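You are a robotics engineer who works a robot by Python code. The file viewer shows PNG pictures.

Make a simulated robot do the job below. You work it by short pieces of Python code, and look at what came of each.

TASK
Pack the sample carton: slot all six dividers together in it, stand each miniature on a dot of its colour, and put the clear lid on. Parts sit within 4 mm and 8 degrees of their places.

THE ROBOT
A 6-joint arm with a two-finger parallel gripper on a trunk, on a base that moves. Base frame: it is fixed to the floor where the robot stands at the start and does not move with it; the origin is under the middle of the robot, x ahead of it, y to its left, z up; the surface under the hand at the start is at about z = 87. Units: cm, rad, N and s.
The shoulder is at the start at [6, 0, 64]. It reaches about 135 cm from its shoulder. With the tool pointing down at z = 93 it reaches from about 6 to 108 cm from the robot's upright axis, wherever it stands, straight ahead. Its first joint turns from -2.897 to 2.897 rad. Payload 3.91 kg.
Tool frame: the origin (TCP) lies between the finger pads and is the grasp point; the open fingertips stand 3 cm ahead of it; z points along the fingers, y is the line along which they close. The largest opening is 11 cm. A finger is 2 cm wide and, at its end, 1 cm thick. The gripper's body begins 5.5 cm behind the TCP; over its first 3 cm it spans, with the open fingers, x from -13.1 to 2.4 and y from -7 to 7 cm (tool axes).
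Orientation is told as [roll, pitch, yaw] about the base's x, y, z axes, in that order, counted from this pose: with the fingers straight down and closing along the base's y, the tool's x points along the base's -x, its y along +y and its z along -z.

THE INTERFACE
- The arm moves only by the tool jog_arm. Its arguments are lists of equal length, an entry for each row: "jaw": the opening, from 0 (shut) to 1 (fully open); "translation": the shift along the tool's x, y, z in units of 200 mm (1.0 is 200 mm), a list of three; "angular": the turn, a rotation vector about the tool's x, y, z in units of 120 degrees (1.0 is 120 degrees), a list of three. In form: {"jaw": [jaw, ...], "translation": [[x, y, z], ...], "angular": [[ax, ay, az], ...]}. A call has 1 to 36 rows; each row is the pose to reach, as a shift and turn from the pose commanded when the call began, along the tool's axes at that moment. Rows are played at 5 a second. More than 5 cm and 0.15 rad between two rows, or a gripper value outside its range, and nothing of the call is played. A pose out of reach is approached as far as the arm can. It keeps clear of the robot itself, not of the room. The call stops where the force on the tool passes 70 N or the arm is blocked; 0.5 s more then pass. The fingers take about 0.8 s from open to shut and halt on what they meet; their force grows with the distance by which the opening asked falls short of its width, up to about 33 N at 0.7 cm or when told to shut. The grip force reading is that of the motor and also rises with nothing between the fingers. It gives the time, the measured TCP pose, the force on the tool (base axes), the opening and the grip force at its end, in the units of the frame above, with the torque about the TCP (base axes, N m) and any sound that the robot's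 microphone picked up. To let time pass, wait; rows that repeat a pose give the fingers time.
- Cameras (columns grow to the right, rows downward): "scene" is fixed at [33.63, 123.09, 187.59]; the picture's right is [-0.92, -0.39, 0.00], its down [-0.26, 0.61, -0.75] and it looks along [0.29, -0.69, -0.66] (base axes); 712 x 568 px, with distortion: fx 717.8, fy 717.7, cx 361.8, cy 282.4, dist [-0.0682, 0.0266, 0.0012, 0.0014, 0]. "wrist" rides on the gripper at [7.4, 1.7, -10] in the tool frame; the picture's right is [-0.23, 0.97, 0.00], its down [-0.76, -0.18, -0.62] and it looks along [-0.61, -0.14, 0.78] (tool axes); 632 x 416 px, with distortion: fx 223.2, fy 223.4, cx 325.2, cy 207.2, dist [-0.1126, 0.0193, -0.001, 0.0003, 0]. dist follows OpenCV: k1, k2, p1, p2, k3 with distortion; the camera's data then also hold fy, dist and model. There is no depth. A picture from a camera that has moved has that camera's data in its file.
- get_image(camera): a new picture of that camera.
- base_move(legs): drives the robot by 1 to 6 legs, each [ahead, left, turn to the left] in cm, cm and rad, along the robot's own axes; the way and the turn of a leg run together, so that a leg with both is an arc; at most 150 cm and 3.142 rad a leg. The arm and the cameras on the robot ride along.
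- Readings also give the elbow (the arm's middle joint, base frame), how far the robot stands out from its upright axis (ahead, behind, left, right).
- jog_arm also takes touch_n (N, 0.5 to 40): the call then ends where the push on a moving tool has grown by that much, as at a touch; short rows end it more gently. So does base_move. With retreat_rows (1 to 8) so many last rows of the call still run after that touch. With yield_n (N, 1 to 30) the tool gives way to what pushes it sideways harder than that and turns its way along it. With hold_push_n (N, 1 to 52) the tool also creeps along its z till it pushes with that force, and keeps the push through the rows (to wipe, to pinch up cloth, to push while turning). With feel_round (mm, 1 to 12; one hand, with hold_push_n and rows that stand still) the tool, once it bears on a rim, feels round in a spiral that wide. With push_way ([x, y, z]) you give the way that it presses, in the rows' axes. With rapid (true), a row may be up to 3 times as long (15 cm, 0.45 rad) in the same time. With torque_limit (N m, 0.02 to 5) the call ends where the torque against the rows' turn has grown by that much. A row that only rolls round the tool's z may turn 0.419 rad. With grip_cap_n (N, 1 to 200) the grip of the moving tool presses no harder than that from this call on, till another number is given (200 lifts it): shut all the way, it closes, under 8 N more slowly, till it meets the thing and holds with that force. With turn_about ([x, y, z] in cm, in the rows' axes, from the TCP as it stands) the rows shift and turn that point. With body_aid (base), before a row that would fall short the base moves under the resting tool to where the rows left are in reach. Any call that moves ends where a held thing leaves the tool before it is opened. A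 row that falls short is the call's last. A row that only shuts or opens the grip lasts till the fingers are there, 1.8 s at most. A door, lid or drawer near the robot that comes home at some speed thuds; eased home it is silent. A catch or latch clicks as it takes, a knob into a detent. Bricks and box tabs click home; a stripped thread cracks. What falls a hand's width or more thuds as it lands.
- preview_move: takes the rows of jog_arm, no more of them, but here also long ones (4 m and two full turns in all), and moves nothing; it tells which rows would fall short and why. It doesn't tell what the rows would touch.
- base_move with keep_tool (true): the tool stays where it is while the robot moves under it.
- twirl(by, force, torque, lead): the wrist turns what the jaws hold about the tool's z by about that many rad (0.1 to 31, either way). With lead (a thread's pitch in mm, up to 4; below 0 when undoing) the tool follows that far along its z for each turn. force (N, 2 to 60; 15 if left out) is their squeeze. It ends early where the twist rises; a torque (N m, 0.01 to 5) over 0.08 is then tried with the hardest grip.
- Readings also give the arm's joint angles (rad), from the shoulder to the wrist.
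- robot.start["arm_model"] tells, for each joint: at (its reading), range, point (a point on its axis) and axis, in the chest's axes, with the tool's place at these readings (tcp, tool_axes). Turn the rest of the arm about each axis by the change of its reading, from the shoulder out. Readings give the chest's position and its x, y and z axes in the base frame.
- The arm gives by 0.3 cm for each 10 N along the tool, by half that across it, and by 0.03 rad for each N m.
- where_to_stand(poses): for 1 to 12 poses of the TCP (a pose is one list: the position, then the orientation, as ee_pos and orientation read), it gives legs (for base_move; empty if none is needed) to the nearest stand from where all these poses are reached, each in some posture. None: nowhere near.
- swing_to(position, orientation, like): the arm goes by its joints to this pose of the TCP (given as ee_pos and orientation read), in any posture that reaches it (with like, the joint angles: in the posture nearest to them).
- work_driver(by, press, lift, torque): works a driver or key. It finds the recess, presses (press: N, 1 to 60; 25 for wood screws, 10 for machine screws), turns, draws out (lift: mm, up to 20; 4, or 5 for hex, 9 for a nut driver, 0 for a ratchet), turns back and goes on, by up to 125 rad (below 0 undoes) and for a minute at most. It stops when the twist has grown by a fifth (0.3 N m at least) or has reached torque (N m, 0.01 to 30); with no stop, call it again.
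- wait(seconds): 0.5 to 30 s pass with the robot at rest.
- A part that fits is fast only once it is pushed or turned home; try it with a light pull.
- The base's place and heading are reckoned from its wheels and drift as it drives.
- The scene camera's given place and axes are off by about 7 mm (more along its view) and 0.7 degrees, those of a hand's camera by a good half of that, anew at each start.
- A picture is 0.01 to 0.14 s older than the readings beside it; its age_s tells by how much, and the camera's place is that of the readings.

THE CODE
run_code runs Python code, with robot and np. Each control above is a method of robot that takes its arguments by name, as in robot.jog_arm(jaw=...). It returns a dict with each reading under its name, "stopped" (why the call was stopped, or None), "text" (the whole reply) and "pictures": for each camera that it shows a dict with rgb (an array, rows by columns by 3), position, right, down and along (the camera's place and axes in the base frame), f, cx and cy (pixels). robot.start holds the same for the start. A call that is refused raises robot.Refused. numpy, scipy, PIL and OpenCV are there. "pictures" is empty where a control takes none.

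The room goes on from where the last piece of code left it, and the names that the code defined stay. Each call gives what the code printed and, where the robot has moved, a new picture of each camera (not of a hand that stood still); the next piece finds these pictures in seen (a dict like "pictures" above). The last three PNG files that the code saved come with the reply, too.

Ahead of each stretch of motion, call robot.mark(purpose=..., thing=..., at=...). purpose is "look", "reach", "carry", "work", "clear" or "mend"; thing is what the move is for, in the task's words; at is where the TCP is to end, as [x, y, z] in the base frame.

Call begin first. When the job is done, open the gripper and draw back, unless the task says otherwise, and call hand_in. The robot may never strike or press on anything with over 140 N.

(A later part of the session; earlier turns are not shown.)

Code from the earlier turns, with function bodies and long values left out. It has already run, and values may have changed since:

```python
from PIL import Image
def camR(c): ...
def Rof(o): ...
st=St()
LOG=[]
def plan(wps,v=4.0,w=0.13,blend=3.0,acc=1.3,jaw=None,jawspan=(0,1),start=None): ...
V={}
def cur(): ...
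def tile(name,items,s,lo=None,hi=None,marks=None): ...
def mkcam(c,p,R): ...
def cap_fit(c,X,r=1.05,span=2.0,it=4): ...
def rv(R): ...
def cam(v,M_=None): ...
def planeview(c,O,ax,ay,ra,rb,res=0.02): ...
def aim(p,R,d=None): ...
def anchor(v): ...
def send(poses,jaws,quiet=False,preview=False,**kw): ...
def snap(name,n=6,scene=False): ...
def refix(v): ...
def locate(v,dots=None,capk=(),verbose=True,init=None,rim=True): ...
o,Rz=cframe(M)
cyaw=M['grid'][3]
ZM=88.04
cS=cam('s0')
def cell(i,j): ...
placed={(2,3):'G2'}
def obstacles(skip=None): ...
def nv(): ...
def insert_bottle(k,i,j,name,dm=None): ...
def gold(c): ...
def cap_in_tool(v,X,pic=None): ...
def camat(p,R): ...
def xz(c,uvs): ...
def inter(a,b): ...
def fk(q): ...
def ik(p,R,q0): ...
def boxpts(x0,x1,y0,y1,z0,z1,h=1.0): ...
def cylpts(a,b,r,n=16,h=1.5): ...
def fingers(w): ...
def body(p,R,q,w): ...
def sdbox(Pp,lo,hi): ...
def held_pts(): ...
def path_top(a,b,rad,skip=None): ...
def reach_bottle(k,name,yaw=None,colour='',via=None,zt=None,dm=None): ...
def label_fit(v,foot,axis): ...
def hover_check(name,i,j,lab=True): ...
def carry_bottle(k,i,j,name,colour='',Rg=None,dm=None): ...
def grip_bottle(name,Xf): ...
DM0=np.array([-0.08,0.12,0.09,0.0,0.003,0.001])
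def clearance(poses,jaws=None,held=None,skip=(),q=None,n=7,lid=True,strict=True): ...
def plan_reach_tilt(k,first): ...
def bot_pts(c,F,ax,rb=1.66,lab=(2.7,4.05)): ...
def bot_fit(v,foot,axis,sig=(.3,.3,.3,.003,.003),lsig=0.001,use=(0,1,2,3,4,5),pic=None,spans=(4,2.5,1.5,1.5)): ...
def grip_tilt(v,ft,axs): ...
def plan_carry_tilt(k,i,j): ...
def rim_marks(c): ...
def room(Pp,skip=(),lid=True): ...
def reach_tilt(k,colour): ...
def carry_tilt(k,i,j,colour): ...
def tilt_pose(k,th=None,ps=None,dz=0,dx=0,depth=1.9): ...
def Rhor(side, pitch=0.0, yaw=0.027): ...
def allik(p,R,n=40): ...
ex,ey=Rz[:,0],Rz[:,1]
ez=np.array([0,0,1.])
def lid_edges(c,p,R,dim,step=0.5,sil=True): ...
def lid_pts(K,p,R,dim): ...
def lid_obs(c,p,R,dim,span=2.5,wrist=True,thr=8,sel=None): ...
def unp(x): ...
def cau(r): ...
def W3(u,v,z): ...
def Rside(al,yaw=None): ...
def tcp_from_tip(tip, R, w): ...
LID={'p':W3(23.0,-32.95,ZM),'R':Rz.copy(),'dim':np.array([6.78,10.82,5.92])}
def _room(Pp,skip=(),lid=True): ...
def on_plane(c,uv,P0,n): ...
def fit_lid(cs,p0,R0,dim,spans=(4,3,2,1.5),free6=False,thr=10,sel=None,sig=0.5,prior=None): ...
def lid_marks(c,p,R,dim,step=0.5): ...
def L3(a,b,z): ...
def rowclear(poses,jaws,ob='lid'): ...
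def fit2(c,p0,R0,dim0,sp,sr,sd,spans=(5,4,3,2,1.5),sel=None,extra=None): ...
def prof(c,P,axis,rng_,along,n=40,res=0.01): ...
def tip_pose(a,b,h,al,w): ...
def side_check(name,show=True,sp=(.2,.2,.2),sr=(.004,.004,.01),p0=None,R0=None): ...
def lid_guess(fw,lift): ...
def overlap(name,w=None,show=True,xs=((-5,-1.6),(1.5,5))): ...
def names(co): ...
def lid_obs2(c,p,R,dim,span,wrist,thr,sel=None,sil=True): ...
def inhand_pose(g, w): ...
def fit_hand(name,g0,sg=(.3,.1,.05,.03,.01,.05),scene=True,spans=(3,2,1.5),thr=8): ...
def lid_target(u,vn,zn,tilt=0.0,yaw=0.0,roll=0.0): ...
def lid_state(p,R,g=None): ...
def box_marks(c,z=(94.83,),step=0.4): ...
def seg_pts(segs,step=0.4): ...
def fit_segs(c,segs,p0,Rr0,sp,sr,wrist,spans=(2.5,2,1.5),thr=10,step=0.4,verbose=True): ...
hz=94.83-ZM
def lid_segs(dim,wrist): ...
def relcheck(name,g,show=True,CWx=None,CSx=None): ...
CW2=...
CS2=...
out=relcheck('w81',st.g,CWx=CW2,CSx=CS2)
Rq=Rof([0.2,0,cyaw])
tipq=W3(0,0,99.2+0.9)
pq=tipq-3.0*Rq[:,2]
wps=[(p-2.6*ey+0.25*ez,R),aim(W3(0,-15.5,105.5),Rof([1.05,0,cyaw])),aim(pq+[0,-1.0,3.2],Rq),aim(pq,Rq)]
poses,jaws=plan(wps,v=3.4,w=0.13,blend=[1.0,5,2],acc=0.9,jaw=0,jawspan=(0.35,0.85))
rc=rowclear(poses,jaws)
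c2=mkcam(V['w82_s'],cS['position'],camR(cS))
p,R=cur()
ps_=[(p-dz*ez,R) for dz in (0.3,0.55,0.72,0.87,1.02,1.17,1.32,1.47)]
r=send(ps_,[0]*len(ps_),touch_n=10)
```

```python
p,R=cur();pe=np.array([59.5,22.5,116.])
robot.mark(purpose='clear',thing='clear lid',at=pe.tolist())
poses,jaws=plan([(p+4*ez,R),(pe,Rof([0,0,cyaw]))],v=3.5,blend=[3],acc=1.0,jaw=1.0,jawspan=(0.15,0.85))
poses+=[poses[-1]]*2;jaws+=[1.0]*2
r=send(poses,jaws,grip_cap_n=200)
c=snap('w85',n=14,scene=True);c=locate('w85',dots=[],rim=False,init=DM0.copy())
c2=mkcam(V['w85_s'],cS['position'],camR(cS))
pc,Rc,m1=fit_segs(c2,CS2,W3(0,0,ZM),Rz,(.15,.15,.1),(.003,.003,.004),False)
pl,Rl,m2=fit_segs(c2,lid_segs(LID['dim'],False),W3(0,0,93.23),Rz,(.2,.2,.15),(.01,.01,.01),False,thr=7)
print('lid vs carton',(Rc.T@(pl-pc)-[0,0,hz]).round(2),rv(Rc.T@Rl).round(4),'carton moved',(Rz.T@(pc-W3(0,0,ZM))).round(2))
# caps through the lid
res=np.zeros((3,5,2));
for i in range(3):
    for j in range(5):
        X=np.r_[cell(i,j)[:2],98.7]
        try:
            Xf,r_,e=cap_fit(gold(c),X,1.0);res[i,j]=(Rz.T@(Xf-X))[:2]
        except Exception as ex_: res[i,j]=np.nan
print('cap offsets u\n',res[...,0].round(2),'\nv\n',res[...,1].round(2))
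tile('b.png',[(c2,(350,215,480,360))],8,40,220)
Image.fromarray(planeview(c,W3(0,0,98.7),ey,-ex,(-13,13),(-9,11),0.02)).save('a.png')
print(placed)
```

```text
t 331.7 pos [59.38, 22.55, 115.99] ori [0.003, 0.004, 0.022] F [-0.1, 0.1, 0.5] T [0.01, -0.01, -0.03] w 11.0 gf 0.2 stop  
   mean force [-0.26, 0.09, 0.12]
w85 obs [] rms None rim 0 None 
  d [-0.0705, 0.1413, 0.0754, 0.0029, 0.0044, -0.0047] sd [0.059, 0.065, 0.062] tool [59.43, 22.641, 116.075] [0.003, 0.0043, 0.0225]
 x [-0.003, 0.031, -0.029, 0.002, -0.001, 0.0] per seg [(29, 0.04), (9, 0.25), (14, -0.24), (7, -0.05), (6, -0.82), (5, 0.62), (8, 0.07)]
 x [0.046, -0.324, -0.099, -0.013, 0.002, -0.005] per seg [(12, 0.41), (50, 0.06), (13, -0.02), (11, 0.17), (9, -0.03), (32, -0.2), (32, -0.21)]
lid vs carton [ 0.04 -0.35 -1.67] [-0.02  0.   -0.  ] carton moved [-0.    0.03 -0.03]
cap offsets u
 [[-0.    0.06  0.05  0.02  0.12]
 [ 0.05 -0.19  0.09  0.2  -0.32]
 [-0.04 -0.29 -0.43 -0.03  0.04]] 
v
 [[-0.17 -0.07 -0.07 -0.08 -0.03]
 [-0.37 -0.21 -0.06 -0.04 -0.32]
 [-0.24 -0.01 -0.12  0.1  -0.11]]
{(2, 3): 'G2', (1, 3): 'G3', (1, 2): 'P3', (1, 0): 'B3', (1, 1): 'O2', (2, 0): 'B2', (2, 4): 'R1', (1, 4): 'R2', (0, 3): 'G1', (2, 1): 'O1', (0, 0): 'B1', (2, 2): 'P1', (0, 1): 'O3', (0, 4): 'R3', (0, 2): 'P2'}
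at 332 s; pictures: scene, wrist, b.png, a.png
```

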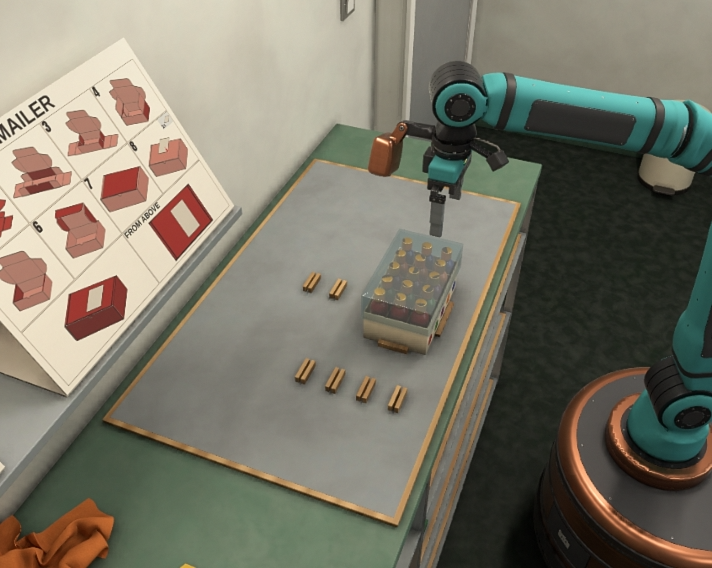

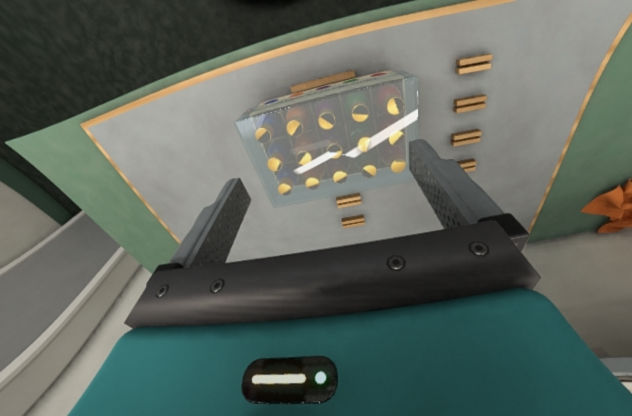

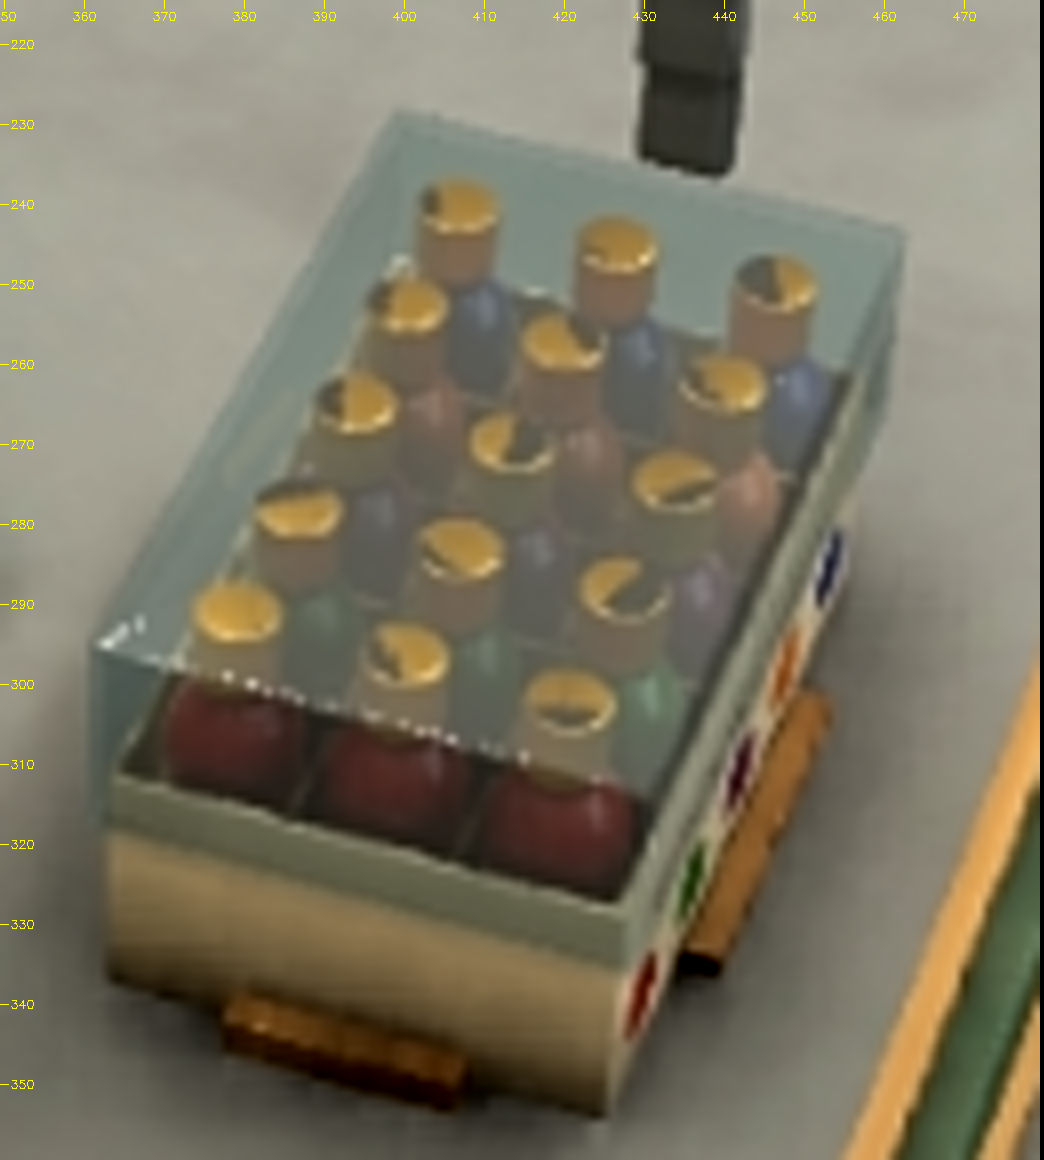

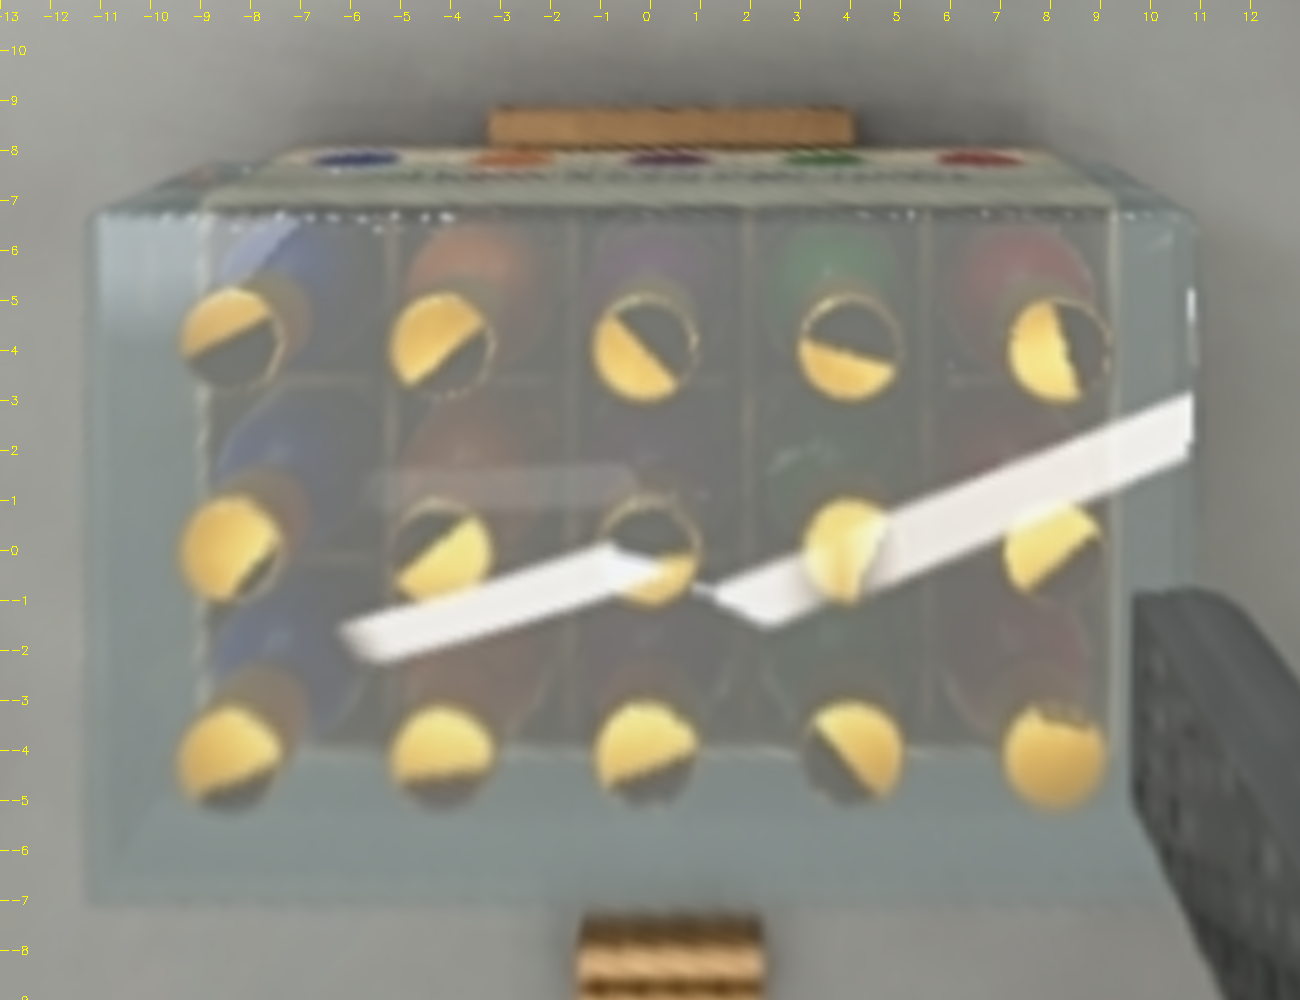

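```python
c=cam('w85');a,b,H=LID['dim']
top=[((-a+1,-b,H),(a-1,-b,H)),((-a+1,b,H),(-0.5,b,H)),((a,-b+1,H),(a,b-2.5,H))]
pl,Rl,_=fit_segs(c,top,W3(0,-0.1,93.23),Rz,(.3,.3,.02),(.001,.001,.01),True,thr=6)
rimS=[((-5.5,-10.5,hz),(5.5,-10.5,hz)),((-5.5,10.5,hz),(3,10.5,hz)),((-6.4,-10,0),(-6.4,-5.5,0)),((-6.4,10,0),(-6.4,5.5,0))]
pc,Rc,_=fit_segs(c,rimS,W3(0,-0.1,ZM),Rz,(.3,.3,.02),(.001,.001,.01),True,thr=5)
print('lid - carton (top view)',(Rc.T@(pl-pc))[:2].round(2),'yaw',round(rv(Rc.T@Rl)[2],4))
d=np.abs(V['w85_s']['avg'].astype(float)-V['s0']['avg']).max(2)
Image.fromarray(np.hstack([V['s0']['avg'],np.repeat(np.clip(d*4,0,255)[...,None],3,2)]).clip(0,255).astype(np.uint8)).save('a.png')
print([ (l['t'],l[k]) for l in LOG for k in l if 'sound' in k.lower() or 'heard' in k.lower()])
```

```text
x [0.069, -0.199, 0.014, 0.0, 0.0, -0.002] per seg [(27, 0.05), (11, -1.02), (46, -0.01)]
 x [0.01, -0.142, -0.025, 0.0, -0.0, 0.002] per seg [(25, -0.42), (16, 0.36), (12, -0.09), (12, -0.13)]
lid - carton (top view) [ 0.06 -0.06] yaw -0.0044
[]
at 332 s; pictures: a.png
```

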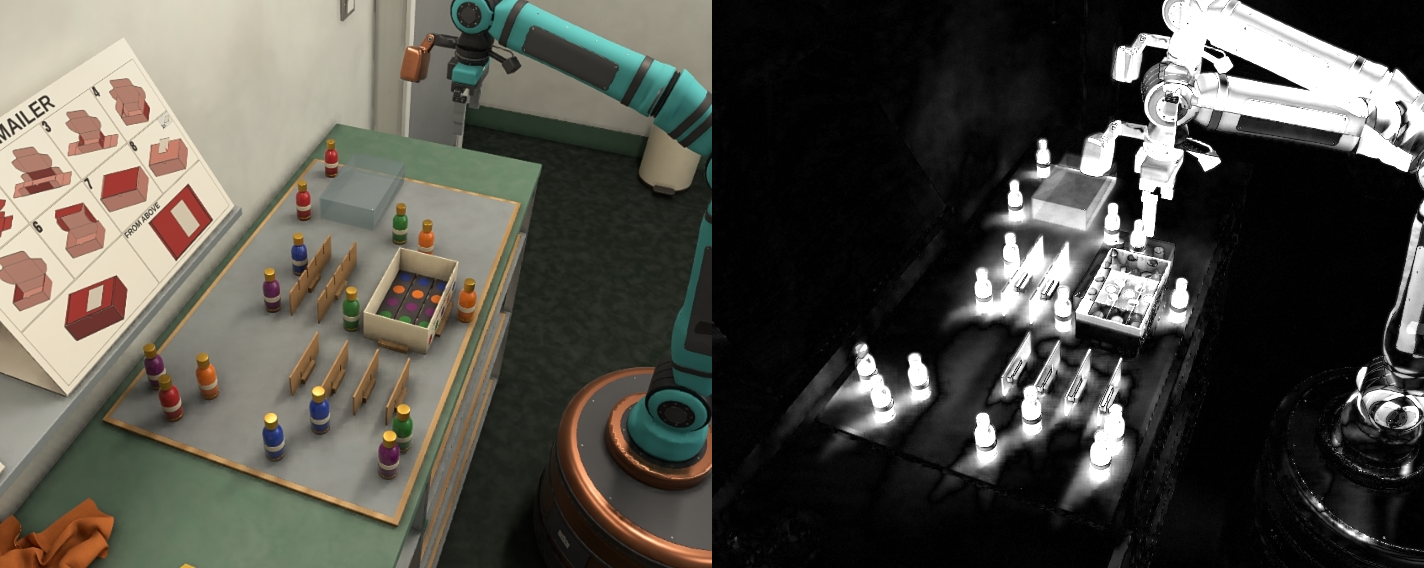

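Request:
hand_in()

```text
Handed in.
```

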